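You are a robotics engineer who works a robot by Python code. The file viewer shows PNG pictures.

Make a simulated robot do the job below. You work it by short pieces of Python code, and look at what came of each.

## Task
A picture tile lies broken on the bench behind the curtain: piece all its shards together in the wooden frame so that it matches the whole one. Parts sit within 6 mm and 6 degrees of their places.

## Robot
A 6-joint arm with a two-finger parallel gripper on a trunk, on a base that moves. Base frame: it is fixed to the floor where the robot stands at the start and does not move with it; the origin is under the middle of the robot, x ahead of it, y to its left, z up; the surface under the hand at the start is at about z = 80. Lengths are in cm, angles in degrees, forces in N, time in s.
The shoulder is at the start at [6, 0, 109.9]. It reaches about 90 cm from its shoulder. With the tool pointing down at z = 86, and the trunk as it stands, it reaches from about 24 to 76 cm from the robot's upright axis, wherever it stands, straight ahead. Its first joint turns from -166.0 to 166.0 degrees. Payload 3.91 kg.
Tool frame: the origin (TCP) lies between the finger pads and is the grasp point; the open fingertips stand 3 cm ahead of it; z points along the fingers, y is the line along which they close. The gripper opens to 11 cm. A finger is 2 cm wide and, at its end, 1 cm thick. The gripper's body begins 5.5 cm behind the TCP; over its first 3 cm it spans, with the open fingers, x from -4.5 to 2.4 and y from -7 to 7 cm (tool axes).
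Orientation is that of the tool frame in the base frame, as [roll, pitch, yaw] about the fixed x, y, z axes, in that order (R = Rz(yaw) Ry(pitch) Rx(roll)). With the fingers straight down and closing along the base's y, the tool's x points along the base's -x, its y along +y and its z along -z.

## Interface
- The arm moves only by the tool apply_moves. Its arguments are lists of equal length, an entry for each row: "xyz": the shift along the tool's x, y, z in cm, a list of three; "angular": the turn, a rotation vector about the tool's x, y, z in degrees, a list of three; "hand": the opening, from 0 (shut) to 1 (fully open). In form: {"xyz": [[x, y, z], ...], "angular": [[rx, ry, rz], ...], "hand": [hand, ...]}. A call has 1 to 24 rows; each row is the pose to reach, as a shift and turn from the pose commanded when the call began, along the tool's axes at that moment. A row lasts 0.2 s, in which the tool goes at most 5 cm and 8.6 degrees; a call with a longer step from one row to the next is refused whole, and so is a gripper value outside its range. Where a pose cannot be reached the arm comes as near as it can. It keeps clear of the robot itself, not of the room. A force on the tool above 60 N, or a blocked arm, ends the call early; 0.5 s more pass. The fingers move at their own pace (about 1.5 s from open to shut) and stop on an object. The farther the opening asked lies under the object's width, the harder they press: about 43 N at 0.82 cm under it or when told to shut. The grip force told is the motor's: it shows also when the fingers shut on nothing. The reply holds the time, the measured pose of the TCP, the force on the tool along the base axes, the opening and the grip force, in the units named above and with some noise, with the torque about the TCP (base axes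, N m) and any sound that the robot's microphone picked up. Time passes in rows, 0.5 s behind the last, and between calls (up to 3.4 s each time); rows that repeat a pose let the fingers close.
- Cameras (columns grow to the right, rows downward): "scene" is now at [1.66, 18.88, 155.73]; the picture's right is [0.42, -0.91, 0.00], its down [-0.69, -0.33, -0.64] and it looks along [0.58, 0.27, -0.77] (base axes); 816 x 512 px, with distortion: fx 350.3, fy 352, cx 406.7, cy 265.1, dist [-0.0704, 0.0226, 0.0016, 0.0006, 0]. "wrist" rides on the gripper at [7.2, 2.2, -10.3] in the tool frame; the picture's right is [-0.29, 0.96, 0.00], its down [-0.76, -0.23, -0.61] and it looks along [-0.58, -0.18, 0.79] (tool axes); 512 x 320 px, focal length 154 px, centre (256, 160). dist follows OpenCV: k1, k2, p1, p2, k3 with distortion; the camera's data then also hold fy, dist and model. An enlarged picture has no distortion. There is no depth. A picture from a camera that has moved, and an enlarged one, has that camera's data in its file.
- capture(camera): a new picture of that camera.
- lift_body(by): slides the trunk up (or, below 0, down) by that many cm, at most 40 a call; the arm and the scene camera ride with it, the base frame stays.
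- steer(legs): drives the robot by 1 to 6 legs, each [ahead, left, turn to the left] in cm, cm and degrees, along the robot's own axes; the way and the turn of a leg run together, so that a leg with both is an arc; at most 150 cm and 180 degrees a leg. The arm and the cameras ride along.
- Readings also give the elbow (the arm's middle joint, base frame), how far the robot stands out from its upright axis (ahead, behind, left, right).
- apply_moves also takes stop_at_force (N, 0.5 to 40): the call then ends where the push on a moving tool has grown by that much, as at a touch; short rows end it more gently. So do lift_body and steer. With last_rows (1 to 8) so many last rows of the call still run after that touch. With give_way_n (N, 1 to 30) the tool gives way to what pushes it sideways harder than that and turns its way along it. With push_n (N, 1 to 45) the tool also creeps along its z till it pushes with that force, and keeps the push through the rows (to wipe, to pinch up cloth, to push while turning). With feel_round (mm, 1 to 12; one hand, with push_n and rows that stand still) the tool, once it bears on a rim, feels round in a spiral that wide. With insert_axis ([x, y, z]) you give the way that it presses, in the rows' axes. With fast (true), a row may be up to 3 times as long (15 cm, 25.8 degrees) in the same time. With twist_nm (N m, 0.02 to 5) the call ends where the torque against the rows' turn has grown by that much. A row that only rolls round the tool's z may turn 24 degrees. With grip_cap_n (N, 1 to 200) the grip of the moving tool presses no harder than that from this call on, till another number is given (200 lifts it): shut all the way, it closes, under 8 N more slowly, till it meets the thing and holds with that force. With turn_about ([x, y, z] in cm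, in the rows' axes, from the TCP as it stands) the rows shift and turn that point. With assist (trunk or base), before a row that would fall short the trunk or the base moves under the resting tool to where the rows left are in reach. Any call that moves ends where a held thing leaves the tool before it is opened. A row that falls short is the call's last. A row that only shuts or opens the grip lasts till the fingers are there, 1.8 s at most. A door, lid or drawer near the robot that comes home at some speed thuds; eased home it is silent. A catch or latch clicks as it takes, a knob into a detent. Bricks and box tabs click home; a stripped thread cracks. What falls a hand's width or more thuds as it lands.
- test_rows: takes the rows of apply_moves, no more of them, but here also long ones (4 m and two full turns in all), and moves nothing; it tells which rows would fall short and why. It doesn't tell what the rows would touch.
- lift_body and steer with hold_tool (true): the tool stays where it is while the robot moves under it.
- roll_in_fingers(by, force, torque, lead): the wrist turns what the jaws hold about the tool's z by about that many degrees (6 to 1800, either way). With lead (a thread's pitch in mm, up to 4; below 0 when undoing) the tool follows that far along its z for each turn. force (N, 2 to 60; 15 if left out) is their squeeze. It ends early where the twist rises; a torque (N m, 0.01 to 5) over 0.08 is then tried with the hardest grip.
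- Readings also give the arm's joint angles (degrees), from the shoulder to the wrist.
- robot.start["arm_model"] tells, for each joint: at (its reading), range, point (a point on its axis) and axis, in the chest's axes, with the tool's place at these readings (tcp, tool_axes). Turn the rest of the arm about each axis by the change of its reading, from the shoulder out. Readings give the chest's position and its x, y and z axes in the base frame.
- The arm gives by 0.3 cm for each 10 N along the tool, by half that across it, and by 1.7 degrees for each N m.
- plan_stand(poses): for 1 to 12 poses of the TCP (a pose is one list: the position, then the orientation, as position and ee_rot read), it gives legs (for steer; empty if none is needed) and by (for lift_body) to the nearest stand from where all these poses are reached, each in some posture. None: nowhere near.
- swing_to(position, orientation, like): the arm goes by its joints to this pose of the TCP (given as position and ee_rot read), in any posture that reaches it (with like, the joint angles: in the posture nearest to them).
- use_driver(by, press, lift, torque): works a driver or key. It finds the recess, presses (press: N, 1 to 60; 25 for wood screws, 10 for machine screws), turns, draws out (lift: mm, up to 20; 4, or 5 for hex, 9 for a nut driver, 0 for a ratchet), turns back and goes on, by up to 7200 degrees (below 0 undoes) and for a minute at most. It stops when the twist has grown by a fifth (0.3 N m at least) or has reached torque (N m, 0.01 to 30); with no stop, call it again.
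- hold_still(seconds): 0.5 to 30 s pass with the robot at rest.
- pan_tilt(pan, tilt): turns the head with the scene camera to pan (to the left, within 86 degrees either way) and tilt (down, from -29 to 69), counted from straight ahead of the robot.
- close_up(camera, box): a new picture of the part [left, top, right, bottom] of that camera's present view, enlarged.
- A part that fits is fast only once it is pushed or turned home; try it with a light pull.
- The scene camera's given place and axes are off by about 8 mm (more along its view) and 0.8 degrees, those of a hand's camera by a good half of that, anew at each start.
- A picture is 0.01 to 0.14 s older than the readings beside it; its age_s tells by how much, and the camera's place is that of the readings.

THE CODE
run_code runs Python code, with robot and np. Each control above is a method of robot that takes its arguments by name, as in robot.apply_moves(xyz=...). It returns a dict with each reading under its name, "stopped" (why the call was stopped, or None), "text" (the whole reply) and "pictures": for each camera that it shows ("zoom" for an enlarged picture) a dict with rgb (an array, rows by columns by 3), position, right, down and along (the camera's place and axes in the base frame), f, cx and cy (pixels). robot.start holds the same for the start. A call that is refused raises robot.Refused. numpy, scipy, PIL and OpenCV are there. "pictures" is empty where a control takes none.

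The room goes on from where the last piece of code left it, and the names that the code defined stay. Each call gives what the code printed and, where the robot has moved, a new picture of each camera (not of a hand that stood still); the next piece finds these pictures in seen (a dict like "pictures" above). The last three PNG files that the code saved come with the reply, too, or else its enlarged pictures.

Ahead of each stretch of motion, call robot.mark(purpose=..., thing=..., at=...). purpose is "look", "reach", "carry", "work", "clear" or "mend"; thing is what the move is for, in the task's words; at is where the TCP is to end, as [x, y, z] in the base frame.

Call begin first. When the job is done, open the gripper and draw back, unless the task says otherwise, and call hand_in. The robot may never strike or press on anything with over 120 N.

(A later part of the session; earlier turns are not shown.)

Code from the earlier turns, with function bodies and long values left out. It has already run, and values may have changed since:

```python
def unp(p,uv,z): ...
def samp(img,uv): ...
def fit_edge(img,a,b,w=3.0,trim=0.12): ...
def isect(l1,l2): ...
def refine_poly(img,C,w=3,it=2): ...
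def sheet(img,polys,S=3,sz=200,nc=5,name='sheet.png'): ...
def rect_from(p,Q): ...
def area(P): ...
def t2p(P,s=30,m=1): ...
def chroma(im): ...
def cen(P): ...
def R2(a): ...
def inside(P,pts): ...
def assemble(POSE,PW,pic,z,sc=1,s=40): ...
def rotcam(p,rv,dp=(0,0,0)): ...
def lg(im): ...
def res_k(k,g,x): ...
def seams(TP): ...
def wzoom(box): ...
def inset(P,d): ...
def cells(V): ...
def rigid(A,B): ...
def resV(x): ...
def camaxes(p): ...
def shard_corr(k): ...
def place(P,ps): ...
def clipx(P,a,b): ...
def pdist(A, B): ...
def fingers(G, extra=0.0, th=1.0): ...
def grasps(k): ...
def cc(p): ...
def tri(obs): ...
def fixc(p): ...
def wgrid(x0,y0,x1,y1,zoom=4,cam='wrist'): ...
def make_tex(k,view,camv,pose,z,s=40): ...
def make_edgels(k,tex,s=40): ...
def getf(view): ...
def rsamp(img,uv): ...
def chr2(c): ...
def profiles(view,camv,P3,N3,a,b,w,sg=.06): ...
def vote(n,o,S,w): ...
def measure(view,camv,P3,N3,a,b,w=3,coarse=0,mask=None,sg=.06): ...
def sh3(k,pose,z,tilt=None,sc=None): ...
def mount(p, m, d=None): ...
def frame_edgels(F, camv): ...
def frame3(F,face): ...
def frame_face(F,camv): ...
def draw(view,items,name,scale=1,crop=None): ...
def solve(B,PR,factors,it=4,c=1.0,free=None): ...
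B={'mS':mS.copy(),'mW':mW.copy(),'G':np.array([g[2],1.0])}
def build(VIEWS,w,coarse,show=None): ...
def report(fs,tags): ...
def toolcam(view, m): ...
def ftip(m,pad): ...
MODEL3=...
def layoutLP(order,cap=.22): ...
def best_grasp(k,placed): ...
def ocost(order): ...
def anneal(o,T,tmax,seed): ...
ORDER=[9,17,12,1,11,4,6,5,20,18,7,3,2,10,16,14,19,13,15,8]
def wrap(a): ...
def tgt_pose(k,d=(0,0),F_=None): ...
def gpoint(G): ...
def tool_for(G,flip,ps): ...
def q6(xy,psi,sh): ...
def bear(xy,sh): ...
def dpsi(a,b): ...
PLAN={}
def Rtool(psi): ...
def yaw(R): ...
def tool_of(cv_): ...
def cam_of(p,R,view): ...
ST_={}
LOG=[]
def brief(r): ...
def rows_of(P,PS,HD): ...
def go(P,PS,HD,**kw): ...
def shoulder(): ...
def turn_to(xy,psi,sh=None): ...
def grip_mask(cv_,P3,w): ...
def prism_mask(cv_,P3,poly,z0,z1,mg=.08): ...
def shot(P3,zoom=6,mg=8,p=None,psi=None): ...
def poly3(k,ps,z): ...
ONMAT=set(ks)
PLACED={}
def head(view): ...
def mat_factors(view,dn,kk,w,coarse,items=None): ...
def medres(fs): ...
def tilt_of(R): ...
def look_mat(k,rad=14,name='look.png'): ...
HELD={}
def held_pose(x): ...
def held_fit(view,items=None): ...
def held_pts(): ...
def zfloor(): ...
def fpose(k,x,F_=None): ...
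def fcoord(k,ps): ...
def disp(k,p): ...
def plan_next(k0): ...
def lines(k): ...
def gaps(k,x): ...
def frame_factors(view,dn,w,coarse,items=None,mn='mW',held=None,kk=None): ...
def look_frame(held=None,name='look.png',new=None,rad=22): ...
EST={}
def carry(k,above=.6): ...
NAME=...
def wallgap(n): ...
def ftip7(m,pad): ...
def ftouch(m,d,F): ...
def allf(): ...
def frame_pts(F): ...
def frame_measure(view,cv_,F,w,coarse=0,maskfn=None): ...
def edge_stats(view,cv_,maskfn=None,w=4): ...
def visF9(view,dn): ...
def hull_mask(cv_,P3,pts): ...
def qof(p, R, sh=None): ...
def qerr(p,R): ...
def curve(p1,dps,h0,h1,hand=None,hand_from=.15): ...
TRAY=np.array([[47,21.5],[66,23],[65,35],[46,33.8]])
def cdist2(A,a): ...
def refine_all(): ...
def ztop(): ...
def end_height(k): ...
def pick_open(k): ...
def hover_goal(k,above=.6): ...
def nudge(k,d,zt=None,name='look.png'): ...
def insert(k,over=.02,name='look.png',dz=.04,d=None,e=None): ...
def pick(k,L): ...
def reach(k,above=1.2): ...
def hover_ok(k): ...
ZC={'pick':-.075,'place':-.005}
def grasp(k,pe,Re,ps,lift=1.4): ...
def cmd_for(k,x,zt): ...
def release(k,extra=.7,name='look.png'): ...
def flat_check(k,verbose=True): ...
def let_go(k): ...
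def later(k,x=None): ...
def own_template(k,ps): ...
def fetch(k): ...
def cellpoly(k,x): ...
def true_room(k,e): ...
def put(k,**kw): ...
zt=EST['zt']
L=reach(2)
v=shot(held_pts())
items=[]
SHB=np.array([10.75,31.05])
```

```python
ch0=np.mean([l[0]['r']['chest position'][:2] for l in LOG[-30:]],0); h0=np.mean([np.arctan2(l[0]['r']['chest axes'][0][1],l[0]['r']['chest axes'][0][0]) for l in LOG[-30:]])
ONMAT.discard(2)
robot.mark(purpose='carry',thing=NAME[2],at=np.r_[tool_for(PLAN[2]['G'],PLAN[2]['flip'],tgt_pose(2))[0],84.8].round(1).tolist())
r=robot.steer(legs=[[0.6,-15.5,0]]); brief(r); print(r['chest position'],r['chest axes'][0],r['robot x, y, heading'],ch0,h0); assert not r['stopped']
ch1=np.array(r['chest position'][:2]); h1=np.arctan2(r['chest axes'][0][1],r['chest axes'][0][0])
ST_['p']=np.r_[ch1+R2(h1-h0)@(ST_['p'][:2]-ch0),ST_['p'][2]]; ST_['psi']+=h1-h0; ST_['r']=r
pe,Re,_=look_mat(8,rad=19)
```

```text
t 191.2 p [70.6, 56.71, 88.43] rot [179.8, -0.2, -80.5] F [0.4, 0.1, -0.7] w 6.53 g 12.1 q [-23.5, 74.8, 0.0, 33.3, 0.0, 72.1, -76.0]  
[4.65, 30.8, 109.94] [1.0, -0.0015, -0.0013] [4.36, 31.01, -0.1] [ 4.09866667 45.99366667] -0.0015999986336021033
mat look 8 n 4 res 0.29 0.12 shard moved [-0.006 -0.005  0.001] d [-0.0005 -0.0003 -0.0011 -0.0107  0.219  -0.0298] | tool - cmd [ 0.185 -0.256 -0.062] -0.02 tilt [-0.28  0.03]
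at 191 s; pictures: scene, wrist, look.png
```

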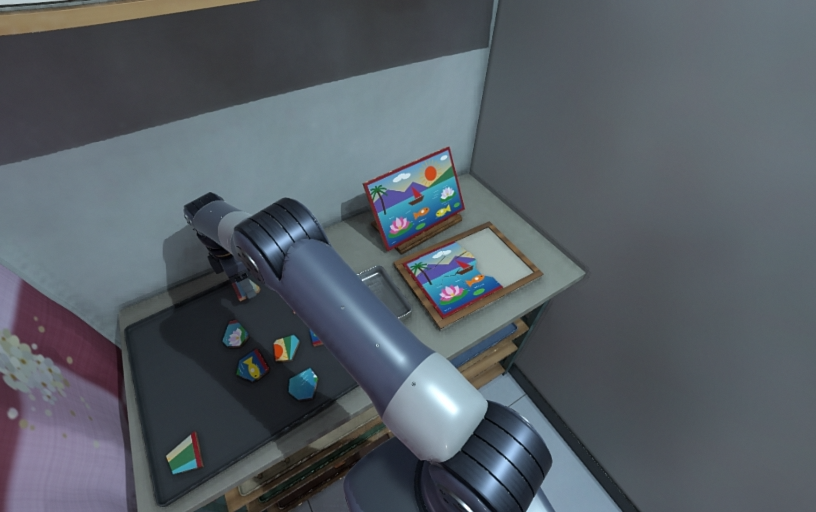

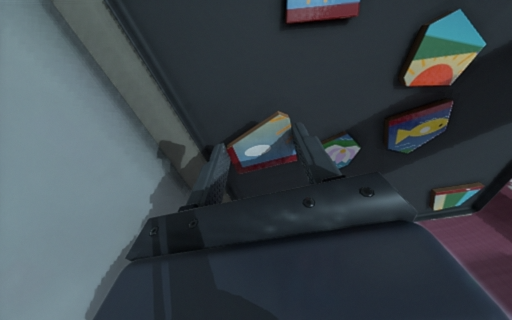

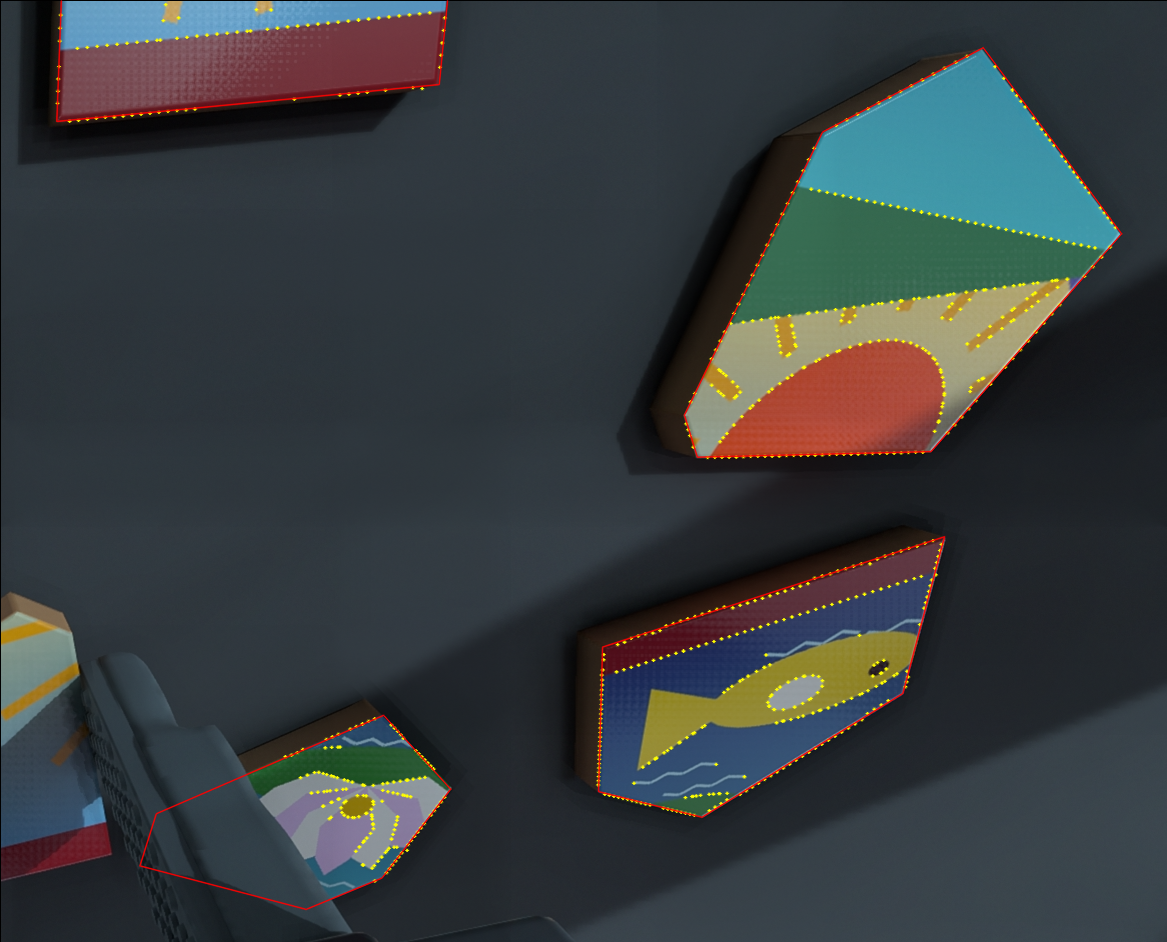

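```python
ST_['p']=ST_['p']+[.17,-.2,0]
def curve(p1,dps,h0,h1,hand=None,hand_from=.15,bow=0):
    p0=ST_['p']; p1=np.array(p1,float); t=np.linspace(0,1,800)[:,None]; up=np.array([0,0,1.])
    sm=10*t**3-15*t**4+6*t**5; C=p0+(p1-p0)*sm+up*(3*t*(1-t)**2*h0+3*t*t*(1-t)*h1)-np.array([bow,0,0])*4*sm*(1-sm); A=ST_['psi']+dps*sm[:,0]
    ds=np.maximum(np.linalg.norm(np.diff(C,axis=0),axis=1)/4.8,abs(np.diff(A))/np.radians(8.5)); S=np.r_[0,np.cumsum(ds)]; L=S[-1]
    for head_,tail in(([.25,.6],[.7,.4,.2,.06]),([.3,.7],[.55,.2]),([.35],[.3]),([],[.4]),([],[])):
        n=max(0,int(np.ceil(L-sum(head_)-sum(tail)))); st=np.array(head_+[1.]*n+tail)
        if len(st)<=24: break
    u=np.cumsum(st)/st.sum()*L; P=np.stack([np.interp(u,S,C[:,i]) for i in range(3)],1); PS=np.interp(u,S,A)
    hand=ST_['hand'] if hand is None else hand
    HD=[ST_['hand'] if (x<hand_from*L or i==0) else hand for i,x in enumerate(u)]
    Q=np.vstack([p0,P]); Q=np.stack([np.interp(np.arange(0,len(Q)-1,.05),np.arange(len(Q)),Q[:,i]) for i in range(3)],1)
    low=min([c[2] for c in Q if inside(TRAY,c[:2])>-4.0],default=99)-3.45
    gp=np.array([[4.6*np.cos(a),4.6*np.sin(a),3.5] for a in np.arange(0,6.28,.5)]+[[x,y,z] for x in(-4.5,2.4) for y in(-7.5,7.5) for z in(-5.5,-12)]+[[10.5,y,z] for y in(0,5) for z in(-8.5,-13)])
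    ex=MODEL3[2]-MODEL3[3]; ey=MODEL3[0]-MODEL3[3]; ex/=30; ey/=20; cl=99
    for c,a in zip(C[::8],A[::8]):
        q=gp@Rtool(a).T+c-MODEL3[3]; cl=min(cl,np.linalg.norm(q-np.clip(q@ex,0,30)[:,None]*ex-np.clip(q@ey,0,20)[:,None]*ey,axis=1).min())
    CLR[0]=cl; assert cl>2.5,cl
    return P,PS,HD,low
CLR=[0]
def carry(k,above=.6,bow=0,h0=6):
    goal,psi=hover_goal(k,above); P,PS,HD,low=curve(goal,turn_to(goal[:2],psi),h0,7.5,bow=bow)
    t=robot.test_rows(**rows_of(P[:24],PS[:24],HD[:24]))['text']; print('carry rows',len(P),'low %.1f, off the whole tile %.1f'%(low,CLR[0]),t); assert low>84 and t.startswith('every row')
    robot.mark(purpose='carry',thing=NAME[k],at=np.r_[goal[:2],goal[2]-1.1].round(1).tolist()); return go(P,PS,HD)
carry(2,bow=4,h0=2); look_frame(held=2); hover_ok(2); print(plan_next(2))
```

```text
carry rows 19 low 87.3, off the whole tile 5.3 every row is in reach
t 196.0 p [62.72, -9.44, 86.12] rot [179.7, -0.2, -175.4] F [0.7, -0.2, -0.1] w 6.53 g 12.6 q [37.5, 78.1, 0.0, 30.7, 0.1, 71.5, -42.1]  ["joints allow a turn about the tool's z of: [210.0, -130.0]"]
held 2 n 248/249 res 0.05 rot [ 0.14  0.11 -0.14] shift [-0.028  0.001  0.005] sd [0.33 0.25 0.21] [0.016 0.007 0.025]
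frame look: n 5 res 0.16 0.29 d [ 0.     -0.0004  0.0002  0.146  -0.0989  0.0011] sd [0.019 0.016 0.013] | tool - cmd [ 0.02  -0.208 -0.005] -0.13 tilt [-0.19  0.19] | moved mm {}
  shard 2 at mm [ 0.38 -1.71] deg -0.14 tilt [ 0.29 -0.04] bottom above floor 1.44 tips 1.91 gaps [('w', [0.5, 0.5]), ('w', [2.6, 2.5])]
(array([0.0640726 , 0.03979699]), array([-0.1608274 , -0.16669713]), 0.25, np.float64(0.19518752663837713), np.float64(0.0))
at 196 s; pictures: scene, wrist, look.png
```

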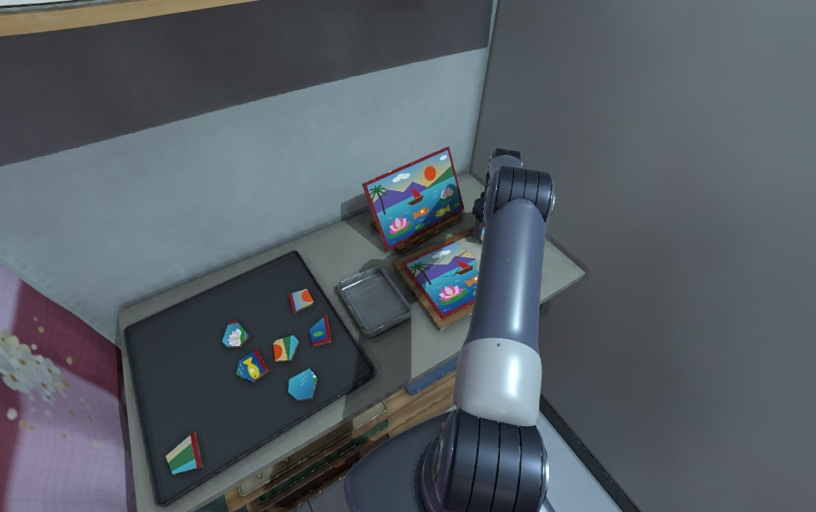

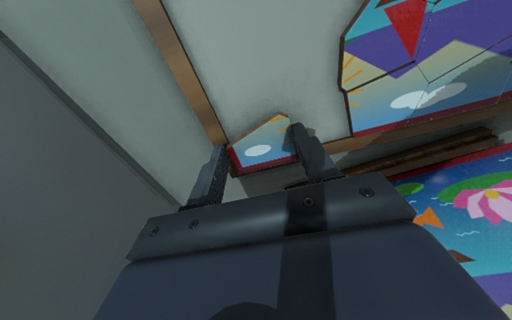

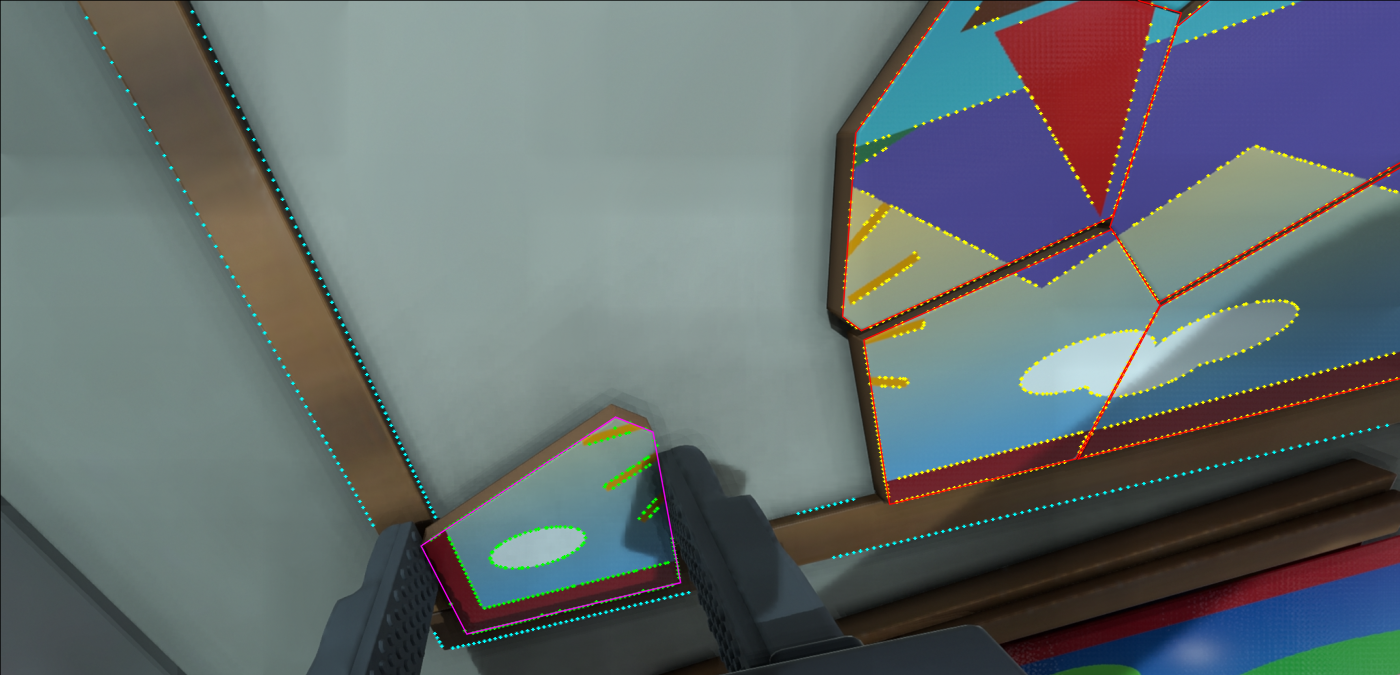

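```python
ZC.update(place=0.0,EM=np.array([-.03,-.13]),beta=.5)
def cmd_for(k,x,zt,rel=False):
    ps=fpose(k,np.r_[x[:2],x[2] if len(x)>2 else 0]); da=wrap(ps[2]-yaw(EST['Rs'])); off=EST['c']-EST['p']
    tcp=np.r_[ps[:2]-R2(da)@off[:2],zt-off[2]]; err=EST['p']-ST_['p']
    if not rel: err=np.r_[ZC['beta']*err[:2]+(1-ZC['beta'])*ZC['EM'],.25*err[2]+.75*ZC['place']]
    return tcp-err,ST_['psi']+da*(1 if abs(da)>np.radians(.35) else .6)
def nudge(k,d,zt=None,name='look.png'):
    zt=EST['c'][2] if zt is None else zt; c=cmd_for(k,np.array(d),zt,rel=True); EST['d']=np.array(d)
    r=go([c[0]],[c[1]],[0],stop_at_force=7); look_frame(held=k,name=name); print('  off plan mm',(10*(EST['x'][:2]-d)).round(2),'z %.2f'%(10*(EST['c'][2]-zt)),'later',later(k)); return r
r=put(2,d=[.09,.07],over=.04)
```

```text
true room at way in 2.50 mm
final mm [0.9 0.7] way in [-1.61 -1.67] room 2.50 later 1.95 slack 0.00 top above others 0.08
t 197.5 p [62.79, -9.58, 84.87] rot [179.7, -0.2, -175.4] F [-0.3, 0.2, -0.1] w 6.53 g 11.9 q [37.4, 79.7, 0.0, 29.5, 0.1, 71.1, -42.0]  ["joints allow a turn about the tool's z of: [210.0, -130.0]"]
held 2 n 248/249 res 0.06 rot [ 0.11  0.12 -0.15] shift [-0.03   0.001  0.009] sd [0.32 0.25 0.2 ] [0.015 0.007 0.024]
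frame look: n 5 res 0.11 0.25 d [-0.0001 -0.0006 -0.0006  0.1386  0.0177 -0.0323] sd [0.017 0.015 0.012] | tool - cmd [-0.081 -0.152  0.06 ] -0.16 tilt [-0.16  0.27] | moved mm {}
  shard 2 at mm [0.94 0.27] deg -0.08 tilt [ 0.27 -0.15] bottom above floor 0.18 tips 0.65 gaps [('w', [-0.0, -0.1]), ('w', [0.6, 0.5])]
  joint err [ 0.18  0.24 -0.62  0.12  0.67 -0.06] | off plan mm [ 0.04 -0.43] z 0.58
  later room if left so (np.float64(1.93), np.float64(0.0))
at 198 s; pictures: scene, wrist, look.png
```

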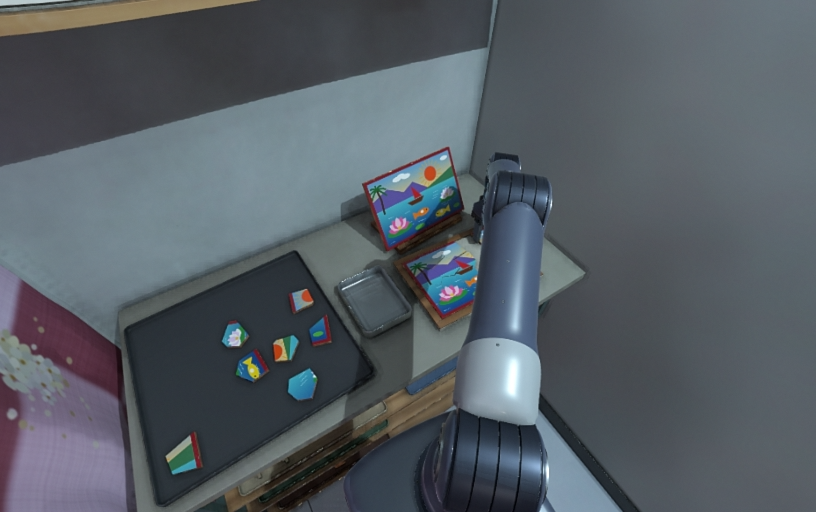

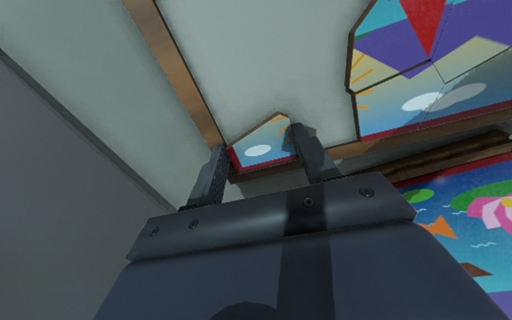

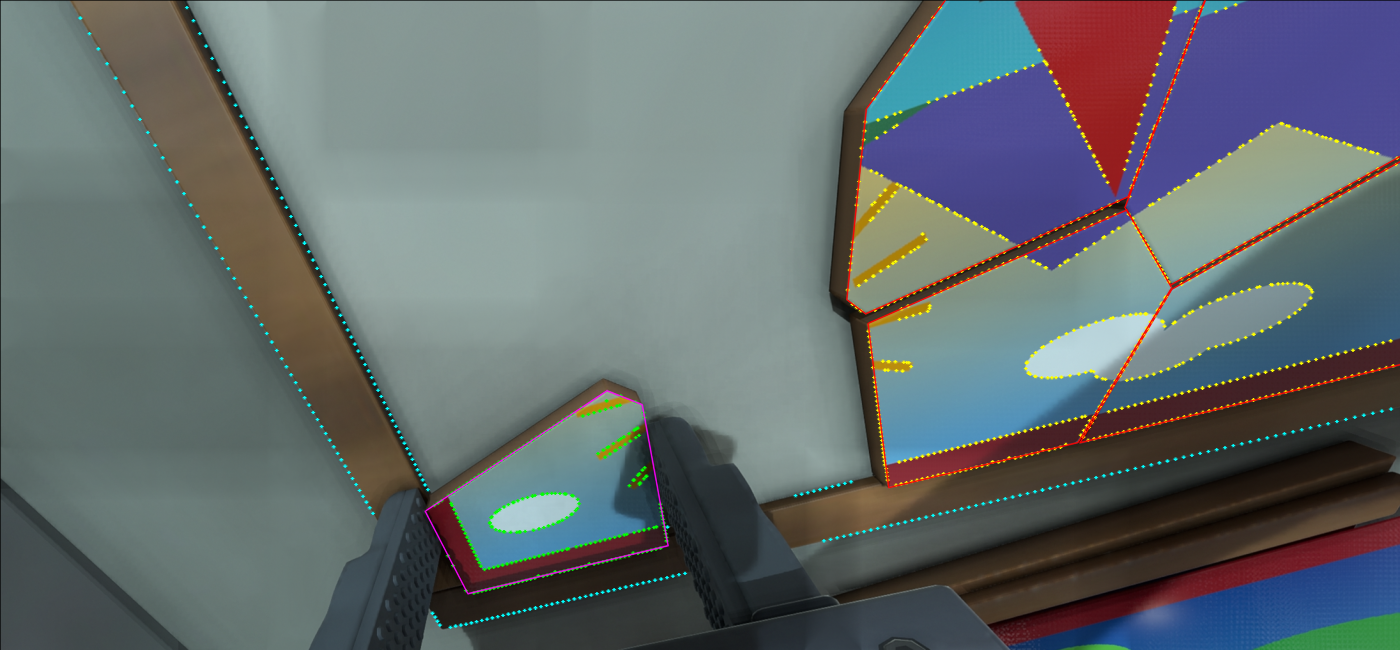

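```python
ZC.update(place=.03,EM=np.array([-.05,-.14]))
let_go(2); fetch(10); r=put(10)
```

```text
t 198.2 p [63.01, -9.49, 84.78] rot [179.7, -0.3, -175.4] F [0.1, 0.7, -0.1] w 7.20 g 0.1 q [37.4, 79.9, 0.0, 29.3, 0.0, 71.1, -42.0]  ["joints allow a turn about the tool's z of: [210.0, -130.0]"]
frame look: n 6 res 0.11 0.24 d [-0.0002 -0.0009 -0.0004  0.1855 -0.0528  0.0966] sd [0.017 0.014 0.011] | tool - cmd [-0.084 -0.175  0.029] -0.16 tilt [-0.21  0.3 ] | moved mm {2: [np.float64(-0.1), np.float64(-0.2), np.float64(-0.0)]}
placed 2: mm [0.87 0.04] deg -0.11 shift at release [-0.07 -0.24] -0.03 gaps [('w', [0.0, -0.0]), ('w', [0.9, 0.7])]
  flat? 2: tilt [-0.02  0.47] height -0.009 n 264/285 res 0.33
reach rows 17 low 86.1 every row is in reach
t 202.5 p [62.87, 45.61, 85.36] rot [180.0, -0.1, 176.8] F [0.1, 0.0, -0.2] w 6.92 g 0.0 q [-16.0, 61.3, 0.0, 69.0, 0.2, 49.7, 19.0]  ["joints allow a turn about the tool's z of: [150.0, -190.0]"]
mat look 10 n 3 res 0.34 0.33 shard moved [ 0.002 -0.002  0.001] d [-0.0002  0.0005  0.0004 -0.1013 -0.0312 -0.0566] | tool - cmd [-0.017  0.209 -0.02 ] 0.11 tilt [0.02 0.02]
  own template n 349/357; edge offsets mm [-0.09, -0.09, -0.04, 0.22, 0.12]
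t 206.2 p [62.71, 45.16, 85.34] rot [-179.7, 0.1, 176.9] F [0.9, 0.2, -1.6] w 5.35 g 12.3 q [-15.7, 61.2, 0.0, 69.2, -0.3, 49.6, 18.9]  ["joints allow a turn about the tool's z of: [150.0, -190.0]"]
held 10 n 321/322 res 0.07 rot [-0.04 -0.35 -0.12] shift [ 0.036 -0.019  0.114] sd [0.24 0.2  0.1 ] [0.016 0.004 0.023]
  grip depth 0.24
carry rows 15 low 86.0, off the whole tile 5.1 every row is in reach
t 210.1 p [62.57, -1.99, 86.33] rot [-179.6, 0.2, 95.1] F [1.3, -0.1, -0.5] w 5.35 g 12.7 q [32.0, 69.6, 0.0, 48.6, -0.4, 61.8, 53.1]  ["joints allow a turn about the tool's z of: [120.0, -220.0]"]
held 10 n 317/323 res 0.18 rot [-0.26 -0.3  -0.17] shift [ 0.021 -0.022  0.139] sd [0.3  0.25 0.12] [0.02  0.005 0.03 ]
frame look: n 11 res 0.14 0.29 d [ 0.0004  0.0001 -0.0002  0.0006 -0.0765  0.0726] sd [0.012 0.016 0.012] | tool - cmd [-0.018 -0.11   0.019] 0.26 tilt [-0.27 -0.28] | moved mm {}
  shard 10 at mm [ 0.71 -1.76] deg 0.31 tilt [-0.02  0.56] bottom above floor 1.45 tips 2.04 gaps [(2, [1.0, 0.7]), (3, [3.2, 3.2]), (18, [3.3, 4.0]), ('w', [2.4, 2.8])]
  true room at way in 2.18 mm
final mm [-0. -0.] way in [-0.68 -1.35] room 2.18 later 1.91 slack 0.00 top above others 0.34
t 211.6 p [62.62, -1.86, 85.15] rot [-179.7, 0.1, 94.5] F [-0.4, -0.4, -0.6] w 5.35 g 12.7 q [31.9, 70.9, 0.0, 48.0, -0.4, 61.2, 53.7]  ["joints allow a turn about the tool's z of: [120.0, -220.0]"]
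held 10 n 319/321 res 0.18 rot [-0.48 -0.29 -0.21] shift [ 0.047 -0.016  0.105] sd [0.3  0.25 0.11] [0.019 0.005 0.028]
frame look: n 10 res 0.21 0.29 d [ 0.001  -0.0007  0.0006  0.0903  0.0142 -0.0008] sd [0.011 0.016 0.012] | tool - cmd [-0.074 -0.1    0.027] -0.1 tilt [-0.36 -0.23] | moved mm {}
  shard 10 at mm [-0.46 -0.23] deg -0.20 tilt [-0.15  0.48] bottom above floor 0.41 tips 0.98 gaps [(2, [2.0, 2.0]), (3, [3.4, 3.4]), (18, [2.7, 2.9]), ('w', [1.2, 1.0])]
  joint err [-0.01  0.06 -0.18 -0.44  0.31  0.32] | off plan mm [-0.46 -0.23] z 0.32
  later room if left so (np.float64(1.87), np.float64(0.0))
at 212 s; pictures: scene, wrist, look.png
```

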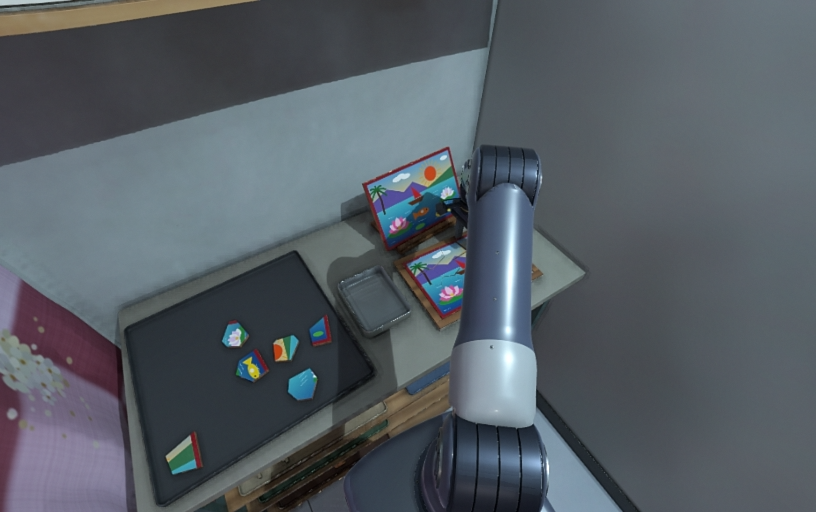

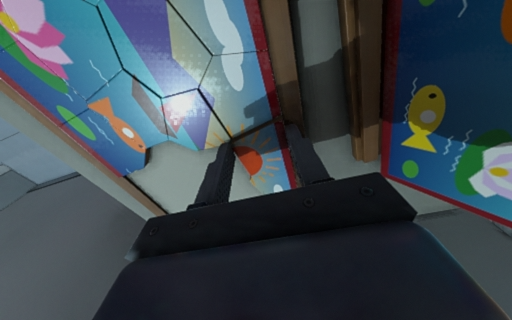

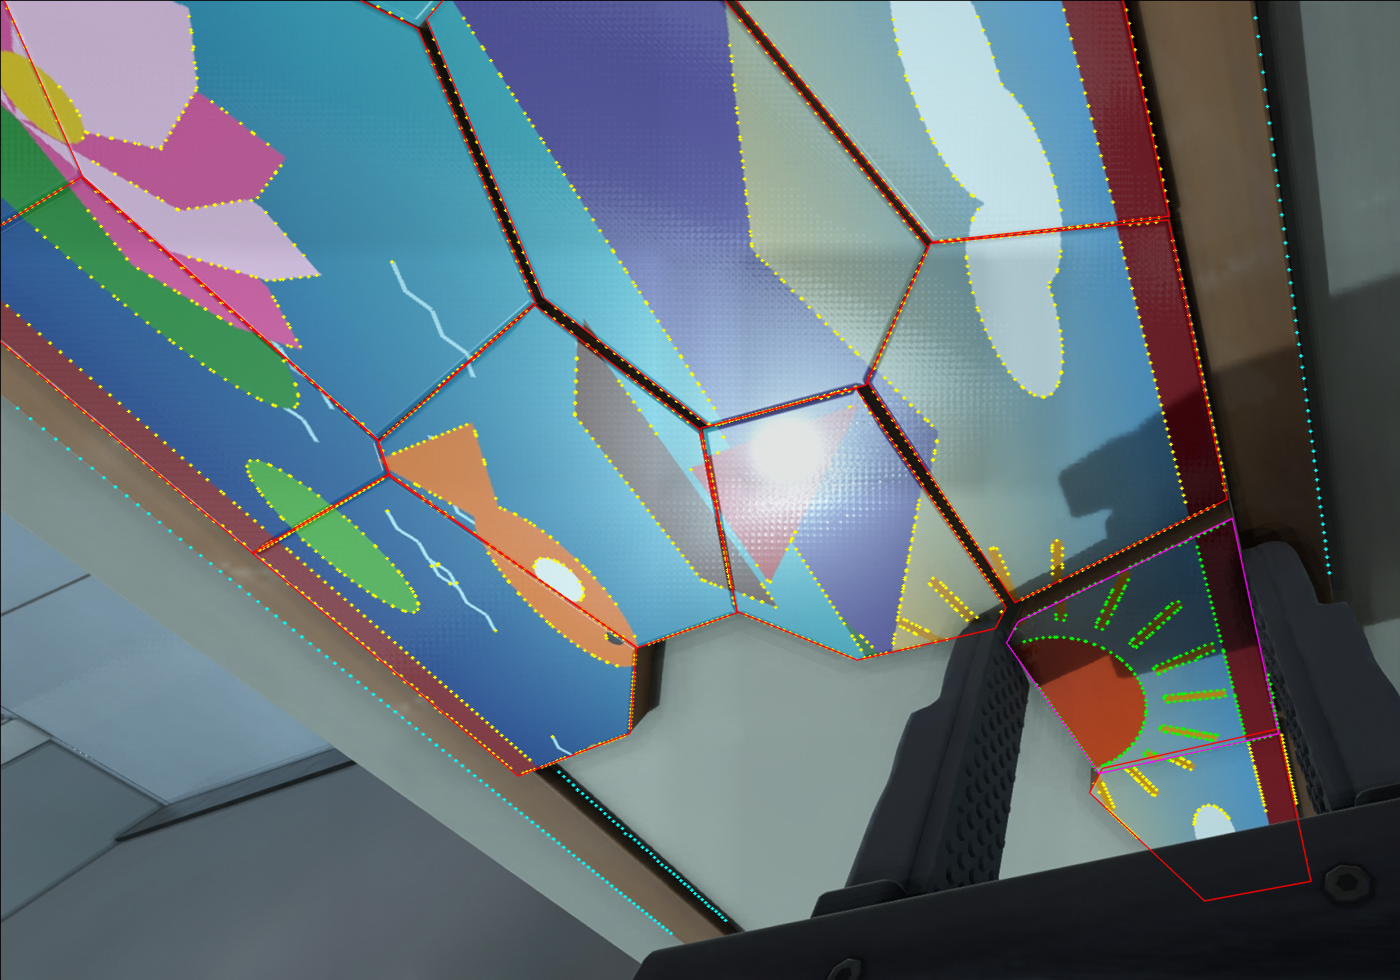

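```python
ZC.update(pick=.0,place=.03,EM=np.array([-.065,-.13]),beta=.35)
let_go(10); fetch(16); r=put(16)
```

```text
t 212.2 p [62.63, -1.85, 85.17] rot [-179.7, 0.1, 94.5] F [-0.3, 0.2, -0.7] w 6.05 g 0.1 q [31.9, 70.9, 0.0, 47.9, -0.4, 61.3, 53.8]  ['mean force: [-0.29, 0.27, -0.39]', "joints allow a turn about the tool's z of: [120.0, -220.0]"]
frame look: n 11 res 0.19 0.3 d [ 0.001  -0.0007  0.0005  0.0994  0.0188 -0.0042] sd [0.011 0.015 0.011] | tool - cmd [-0.057 -0.082  0.043] -0.1 tilt [-0.42 -0.21] | moved mm {10: [np.float64(-0.5), np.float64(-0.2), np.float64(-0.8)]}
placed 10: mm [-0.98 -0.48] deg -1.01 shift at release [-0.52 -0.25] -0.82 gaps [(2, [2.2, 2.9]), (3, [2.7, 2.8]), (18, [2.5, 2.0]), ('w', [1.8, 0.8])]
  flat? 10: tilt [-0.17 -0.58] height -0.068 n 357/357 res 0.34
reach rows 22 low 87.4 every row is in reach
t 217.6 p [39.14, 75.91, 85.53] rot [179.9, -0.5, -174.4] F [0.0, 0.4, -0.6] w 6.77 g 0.1 q [-57.7, 60.3, 0.0, 71.0, 0.5, 48.9, 51.7]  ["joints allow a turn about the tool's z of: [120.0, -220.0]"]
mat look 16 n 1 res 0.21 0.2 shard moved [ 0.001 -0.     0.   ] d [ 0.0001  0.0002 -0.     -0.1123  0.0453  0.0322] | tool - cmd [-0.122 -0.137  0.014] -0.09 tilt [-0.34 -0.02]
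  own template n 263/263; edge offsets mm [-0.08, -0.02, 0.07, 0.01]
t 220.1 p [39.24, 76.08, 85.38] rot [179.8, -0.4, -174.4] F [-0.5, 0.2, -0.1] w 5.68 g 11.4 q [-57.6, 60.6, 0.0, 70.5, 0.5, 48.9, 51.6]  ["joints allow a turn about the tool's z of: [120.0, -220.0]"]
held 16 n 242/243 res 0.10 rot [ 0.12 -0.42 -0.26] shift [0.051 0.001 0.069] sd [0.3  0.22 0.11] [0.008 0.006 0.017]
  grip depth 0.28
carry rows 23 low 87.3, off the whole tile 11.2 every row is in reach
t 225.5 p [60.17, -9.97, 86.17] rot [179.7, -0.4, -175.3] F [0.4, -0.6, 0.0] w 5.68 g 11.3 q [39.4, 74.5, 0.0, 38.3, -0.1, 67.5, -44.1]  ["joints allow a turn about the tool's z of: [210.0, -120.0]"]
held 16 n 240/242 res 0.25 rot [ 0.18 -0.54 -0.2 ] shift [ 0.037 -0.001  0.088] sd [0.37 0.27 0.13] [0.009 0.006 0.019]
frame look: n 8 res 0.16 0.26 d [-0.0005 -0.0002  0.0003  0.1866  0.0184  0.0196] sd [0.017 0.015 0.013] | tool - cmd [ 0.06  -0.165  0.011] 0.07 tilt [-0.27  0.14] | moved mm {}
  shard 16 at mm [ 0.05 -2.26] deg -0.00 tilt [-0.28 -0.  ] bottom above floor 1.45 tips 1.99 gaps [(2, [2.7, 2.5]), ('w', [0.8, 0.8])]
  true room at way in 2.50 mm
final mm [0.25 0.23] way in [-1.61 -2.77] room 2.50 later 1.66 slack 0.00 top above others 0.39
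t 227.0 p [60.38, -9.98, 85.29] rot [179.7, -0.4, -175.3] F [-1.0, 0.1, -1.1] w 5.68 g 11.4 q [39.2, 75.8, 0.0, 37.0, -0.1, 67.5, -43.9]  ["joints allow a turn about the tool's z of: [210.0, -120.0]"]
held 16 n 240/242 res 0.35 rot [0.75 0.41 0.06] shift [0.061 0.024 0.039] sd [0.37 0.3  0.13] [0.01  0.006 0.02 ]
frame look: n 8 res 0.13 0.27 d [ 0.0008  0.0002 -0.0014  0.0253 -0.0287 -0.0009] sd [0.017 0.014 0.012] | tool - cmd [ 0.046 -0.149  0.173] 0.08 tilt [-0.23  0.15] | moved mm {2: [np.float64(-0.0), np.float64(0.3), np.float64(0.0)]}
  shard 16 at mm [0.23 0.85] deg -0.25 tilt [0.58 0.63] bottom above floor 0.63 tips 1.12 gaps [(2, [0.0, 0.2]), ('w', [0.8, 0.5])]
  joint err [ 0.07  0.25 -0.88 -0.04  0.9  -0.13] | off plan mm [-0.02  0.62] z 1.97
  later room if left so (np.float64(1.65), np.float64(0.0))
at 227 s; pictures: scene, wrist, look.png
```

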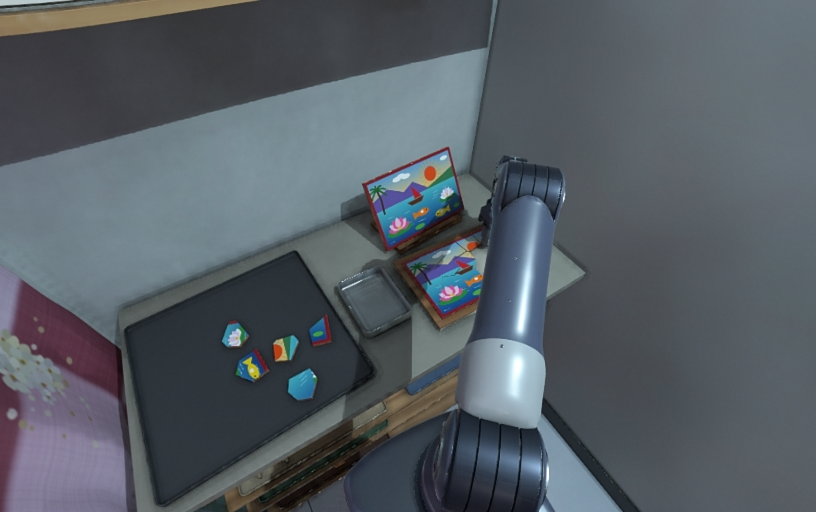

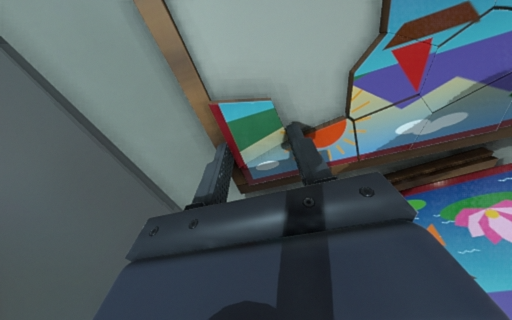

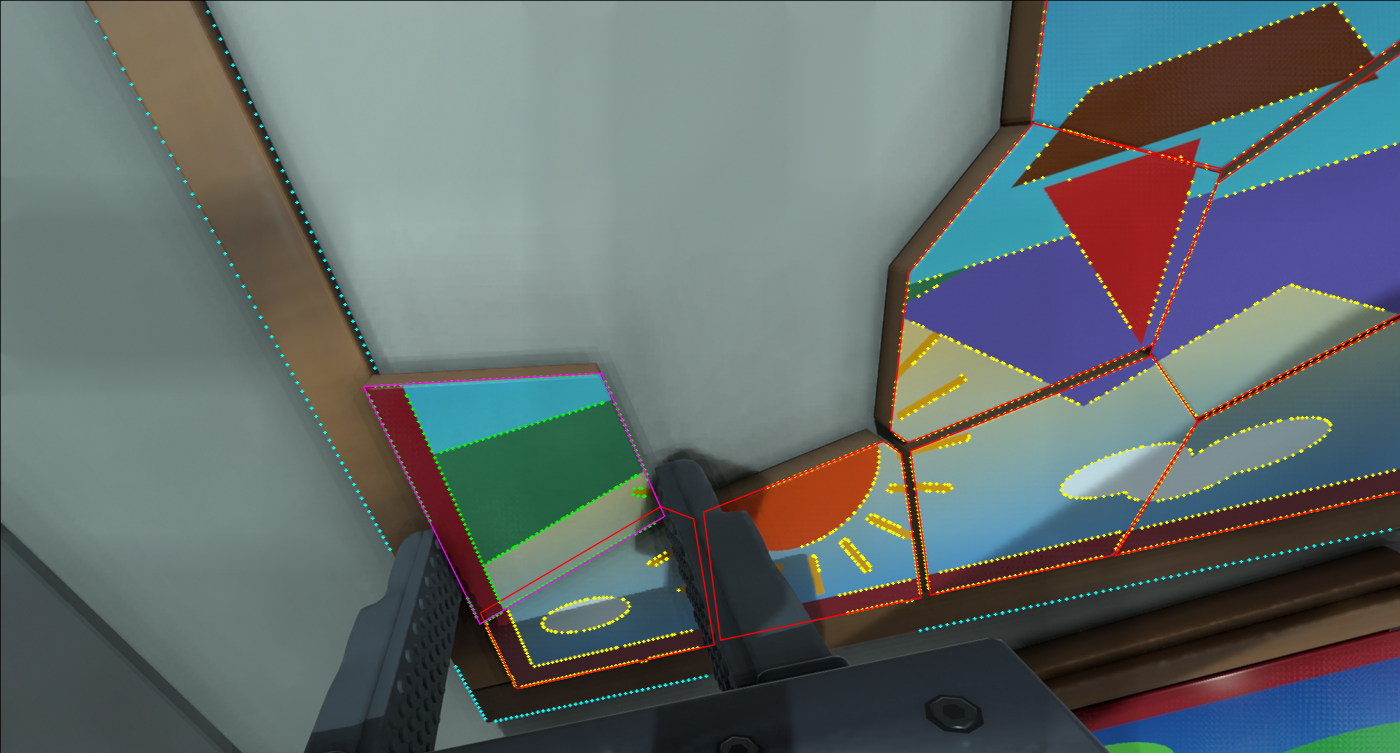

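```python
zt=EST['zt']; r=nudge(16,[.025,.11],zt=zt+.03); print(ST_['r']['contact_force'])
```

```text
t 227.5 p [60.43, -10.06, 85.04] rot [179.7, -0.4, -175.3] F [-0.3, 0.6, -0.5] w 5.68 g 11.3 q [39.2, 76.1, 0.0, 36.9, -0.1, 67.3, -43.9]  ["joints allow a turn about the tool's z of: [210.0, -120.0]"]
held 16 n 241/242 res 0.38 rot [0.71 0.59 0.11] shift [0.064 0.023 0.032] sd [0.37 0.3  0.13] [0.01  0.006 0.021]
frame look: n 8 res 0.11 0.25 d [-0.0002 -0.0006 -0.0005  0.089  -0.0608  0.0167] sd [0.017 0.014 0.012] | tool - cmd [ 0.026 -0.17   0.106] -0.06 tilt [-0.24  0.17] | moved mm {}
  shard 16 at mm [0.38 0.83] deg -0.28 tilt [0.76 0.58] bottom above floor 0.40 tips 0.89 gaps [(2, [0.1, 0.3]), ('w', [0.7, 0.3])]
  off plan mm [ 0.13 -0.27] z -0.60 later (np.float64(1.65), np.float64(0.0))
[-0.3, 0.6, -0.5]
at 228 s; pictures: scene, wrist, look.png
```

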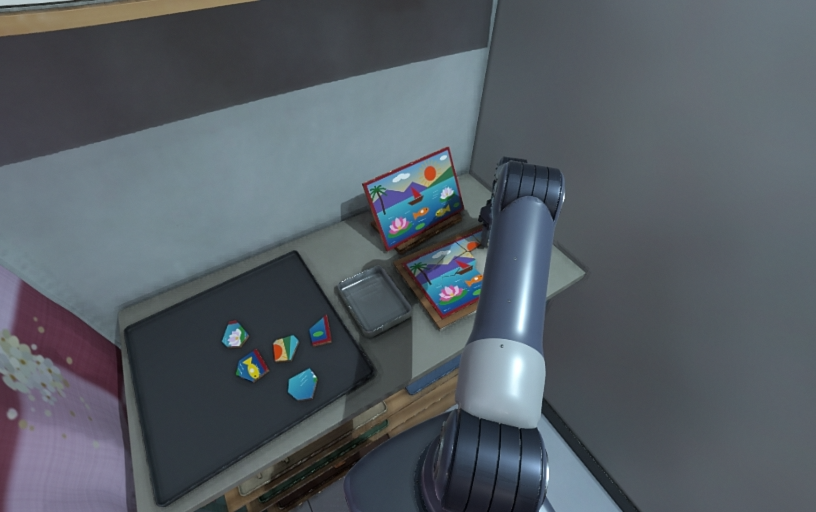

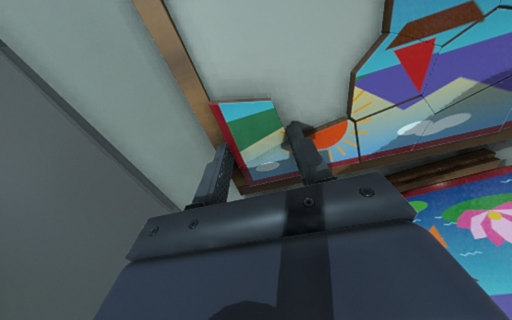

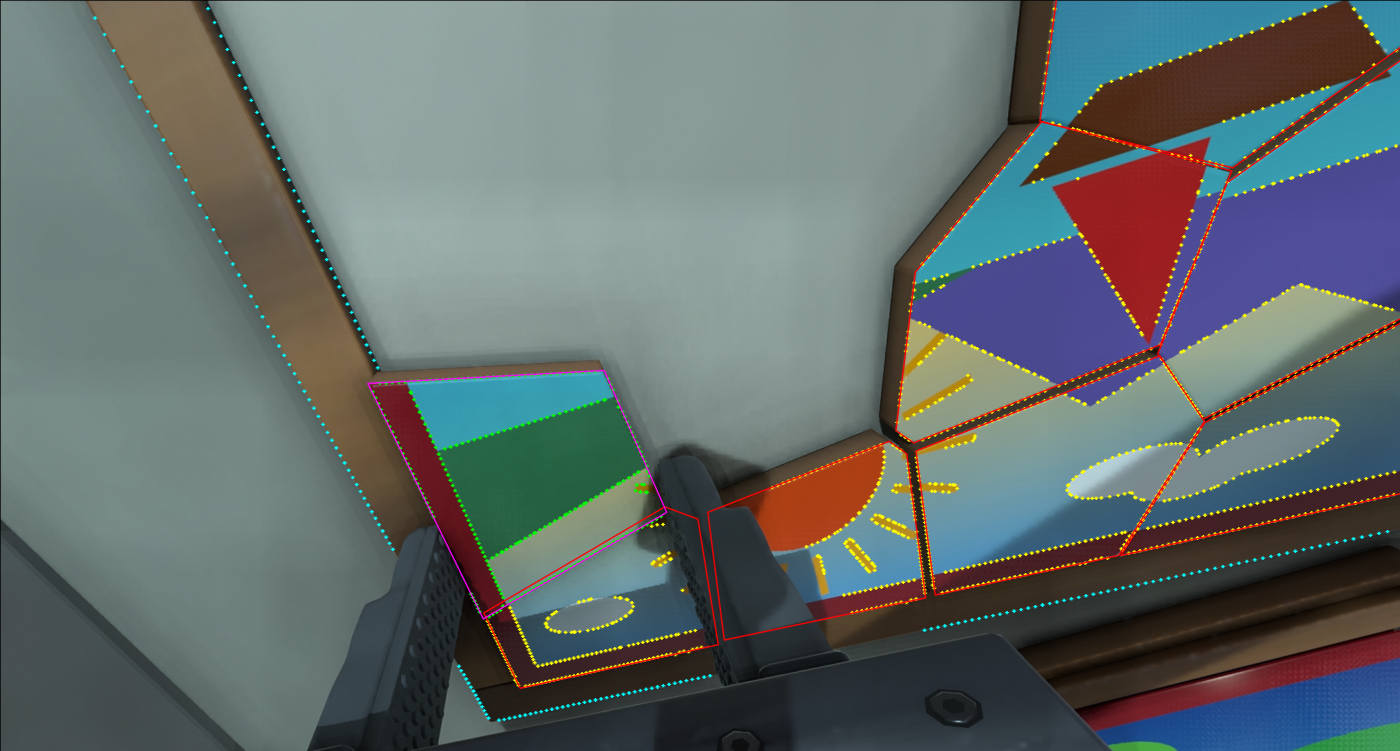

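```python
ZC.update(pick=.04,place=.07,EM=np.array([-.03,-.135]))
def room_table():
    out={}; keep=dict(PLACED); rest=[j for j in ORDER if j not in PLACED]
    for k in rest:
        d,e,cl,cm,sl=plan_next(k); out[k]=((10*d).round(1).tolist(),(10*e).round(1).tolist(),round(10*cl,2)); B['f%d'%k]=np.r_[d,0]; PLACED[k]=1
    for k in rest: del PLACED[k]; del B['f%d'%k]
    print(out)
let_go(16); fetch(14); room_table(); print({k:(B['f%d'%k]*[10,10,57.3]).round(2).tolist() for k in PLACED})
```

```text
t 228.1 p [60.35, -10.06, 85.07] rot [179.9, -0.1, -175.3] F [0.3, 0.4, -0.3] w 6.40 g 0.0 q [39.3, 75.7, 0.0, 37.6, 0.0, 66.7, -44.0]  ['mean force: [0.44, -0.13, 0.27]', "joints allow a turn about the tool's z of: [210.0, -120.0]"]
frame look: n 9 res 0.18 0.27 d [ 0.0004  0.0006  0.0003 -0.0332 -0.2091  0.0594] sd [0.016 0.013 0.011] | tool - cmd [-0.067 -0.151  0.118] -0.09 tilt [0.04 0.01] | moved mm {16: [np.float64(0.2), np.float64(0.1), np.float64(0.2)]}
placed 16: mm [0.6  0.97] deg -0.12 shift at release [0.22 0.14] 0.16 gaps [(2, [0.1, 0.1]), ('w', [0.4, 0.2])]
  flat? 16: tilt [ 0.33 -0.34] height -0.011 n 263/263 res 0.32
reach rows 18 low 86.9 every row is in reach
t 232.8 p [52.02, 51.79, 85.51] rot [180.0, 0.0, -95.5] F [-0.2, -0.1, 1.0] w 6.99 g 0.1 q [-27.1, 53.3, 0.0, 87.4, 0.0, 39.2, -57.5]  ["joints allow a turn about the tool's z of: [230.0, -110.0]"]
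mat look 14 n 4 res 0.24 0.25 shard moved [ 0.001 -0.     0.001] d [-0.0007 -0.0002 -0.0001 -0.0308  0.1723 -0.1746] | tool - cmd [-0.058 -0.096  0.123] -0.25 tilt [ 0.08 -0.01]
  own template n 303/309; edge offsets mm [-0.02, -0.08, -0.06, 0.02, 0.12, 0.22]
t 235.7 p [52.05, 51.93, 85.42] rot [179.8, -0.1, -94.9] F [-1.2, 0.3, -0.8] w 5.90 g 10.5 q [-27.1, 53.8, 0.0, 86.8, 0.0, 39.5, -58.1]  ["joints allow a turn about the tool's z of: [230.0, -110.0]"]
held 14 n 280/282 res 0.10 rot [ 0.24 -0.12  0.2 ] shift [ 0.072  0.013 -0.017] sd [0.3  0.29 0.18] [0.013 0.006 0.022]
  grip depth 0.37
carry rows 17 low 86.5, off the whole tile 11.6 every row is in reach
t 240.1 p [57.25, -4.79, 86.01] rot [179.9, -0.1, -164.7] F [0.3, -0.2, -0.4] w 5.90 g 10.8 q [37.1, 66.0, 0.0, 56.8, -0.1, 57.2, -52.4]  ["joints allow a turn about the tool's z of: [220.0, -120.0]"]
held 14 n 280/283 res 0.07 rot [ 0.17 -0.39  0.16] shift [ 0.065  0.01  -0.004] sd [0.31 0.26 0.19] [0.015 0.006 0.024]
frame look: n 16 res 0.1 0.27 d [-0.0002  0.0009 -0.0018  0.0596  0.1171 -0.0441] sd [0.012 0.012 0.007] | tool - cmd [ 0.013 -0.148  0.005] -0.18 tilt [-0.12 -0.02] | moved mm {}
  shard 14 at mm [ 0.98 -2.69] deg -0.14 tilt [-0.3   0.08] bottom above floor 1.44 tips 1.90 gaps [(2, [3.0, 3.0]), (3, [4.2, 4.2]), (10, [3.6, 2.9]), (16, [1.1, 1.0])]
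{14: ([-2.6, -0.6], [-0.6, -2.6], 2.5), 19: ([-1.7, -0.6], [4.9, -5.2], 2.5), 13: ([-2.6, -0.5], [5.3, 1.7], 2.5), 15: ([0.6, -0.6], [-1.6, 8.9], 2.5), 8: ([-0.8, -0.4], [-0.8, -0.4], np.float64(1.68))}
{9: [-0.76, -1.42, 0.0], 17: [-0.76, -0.45, 0.02], 12: [-0.62, -0.95, 0.03], 1: [-0.56, -1.34, -0.14], 11: [-1.34, -0.73, 0.14], 4: [-1.11, -1.18, -0.01], 6: [-2.01, 0.44, 0.02], 5: [-1.64, 0.16, -0.08], 20: [-2.24, -0.74, 0.06], 18: [-2.39, 0.01, -0.49], 7: [-1.85, -1.56, 0.38], 3: [-2.44, -1.87, -0.26], 2: [0.8, 0.38, -0.13], 10: [-0.9, -0.44, -1.0], 16: [0.56, 1.04, -0.09]}
at 240 s; pictures: scene, wrist, look.png
```

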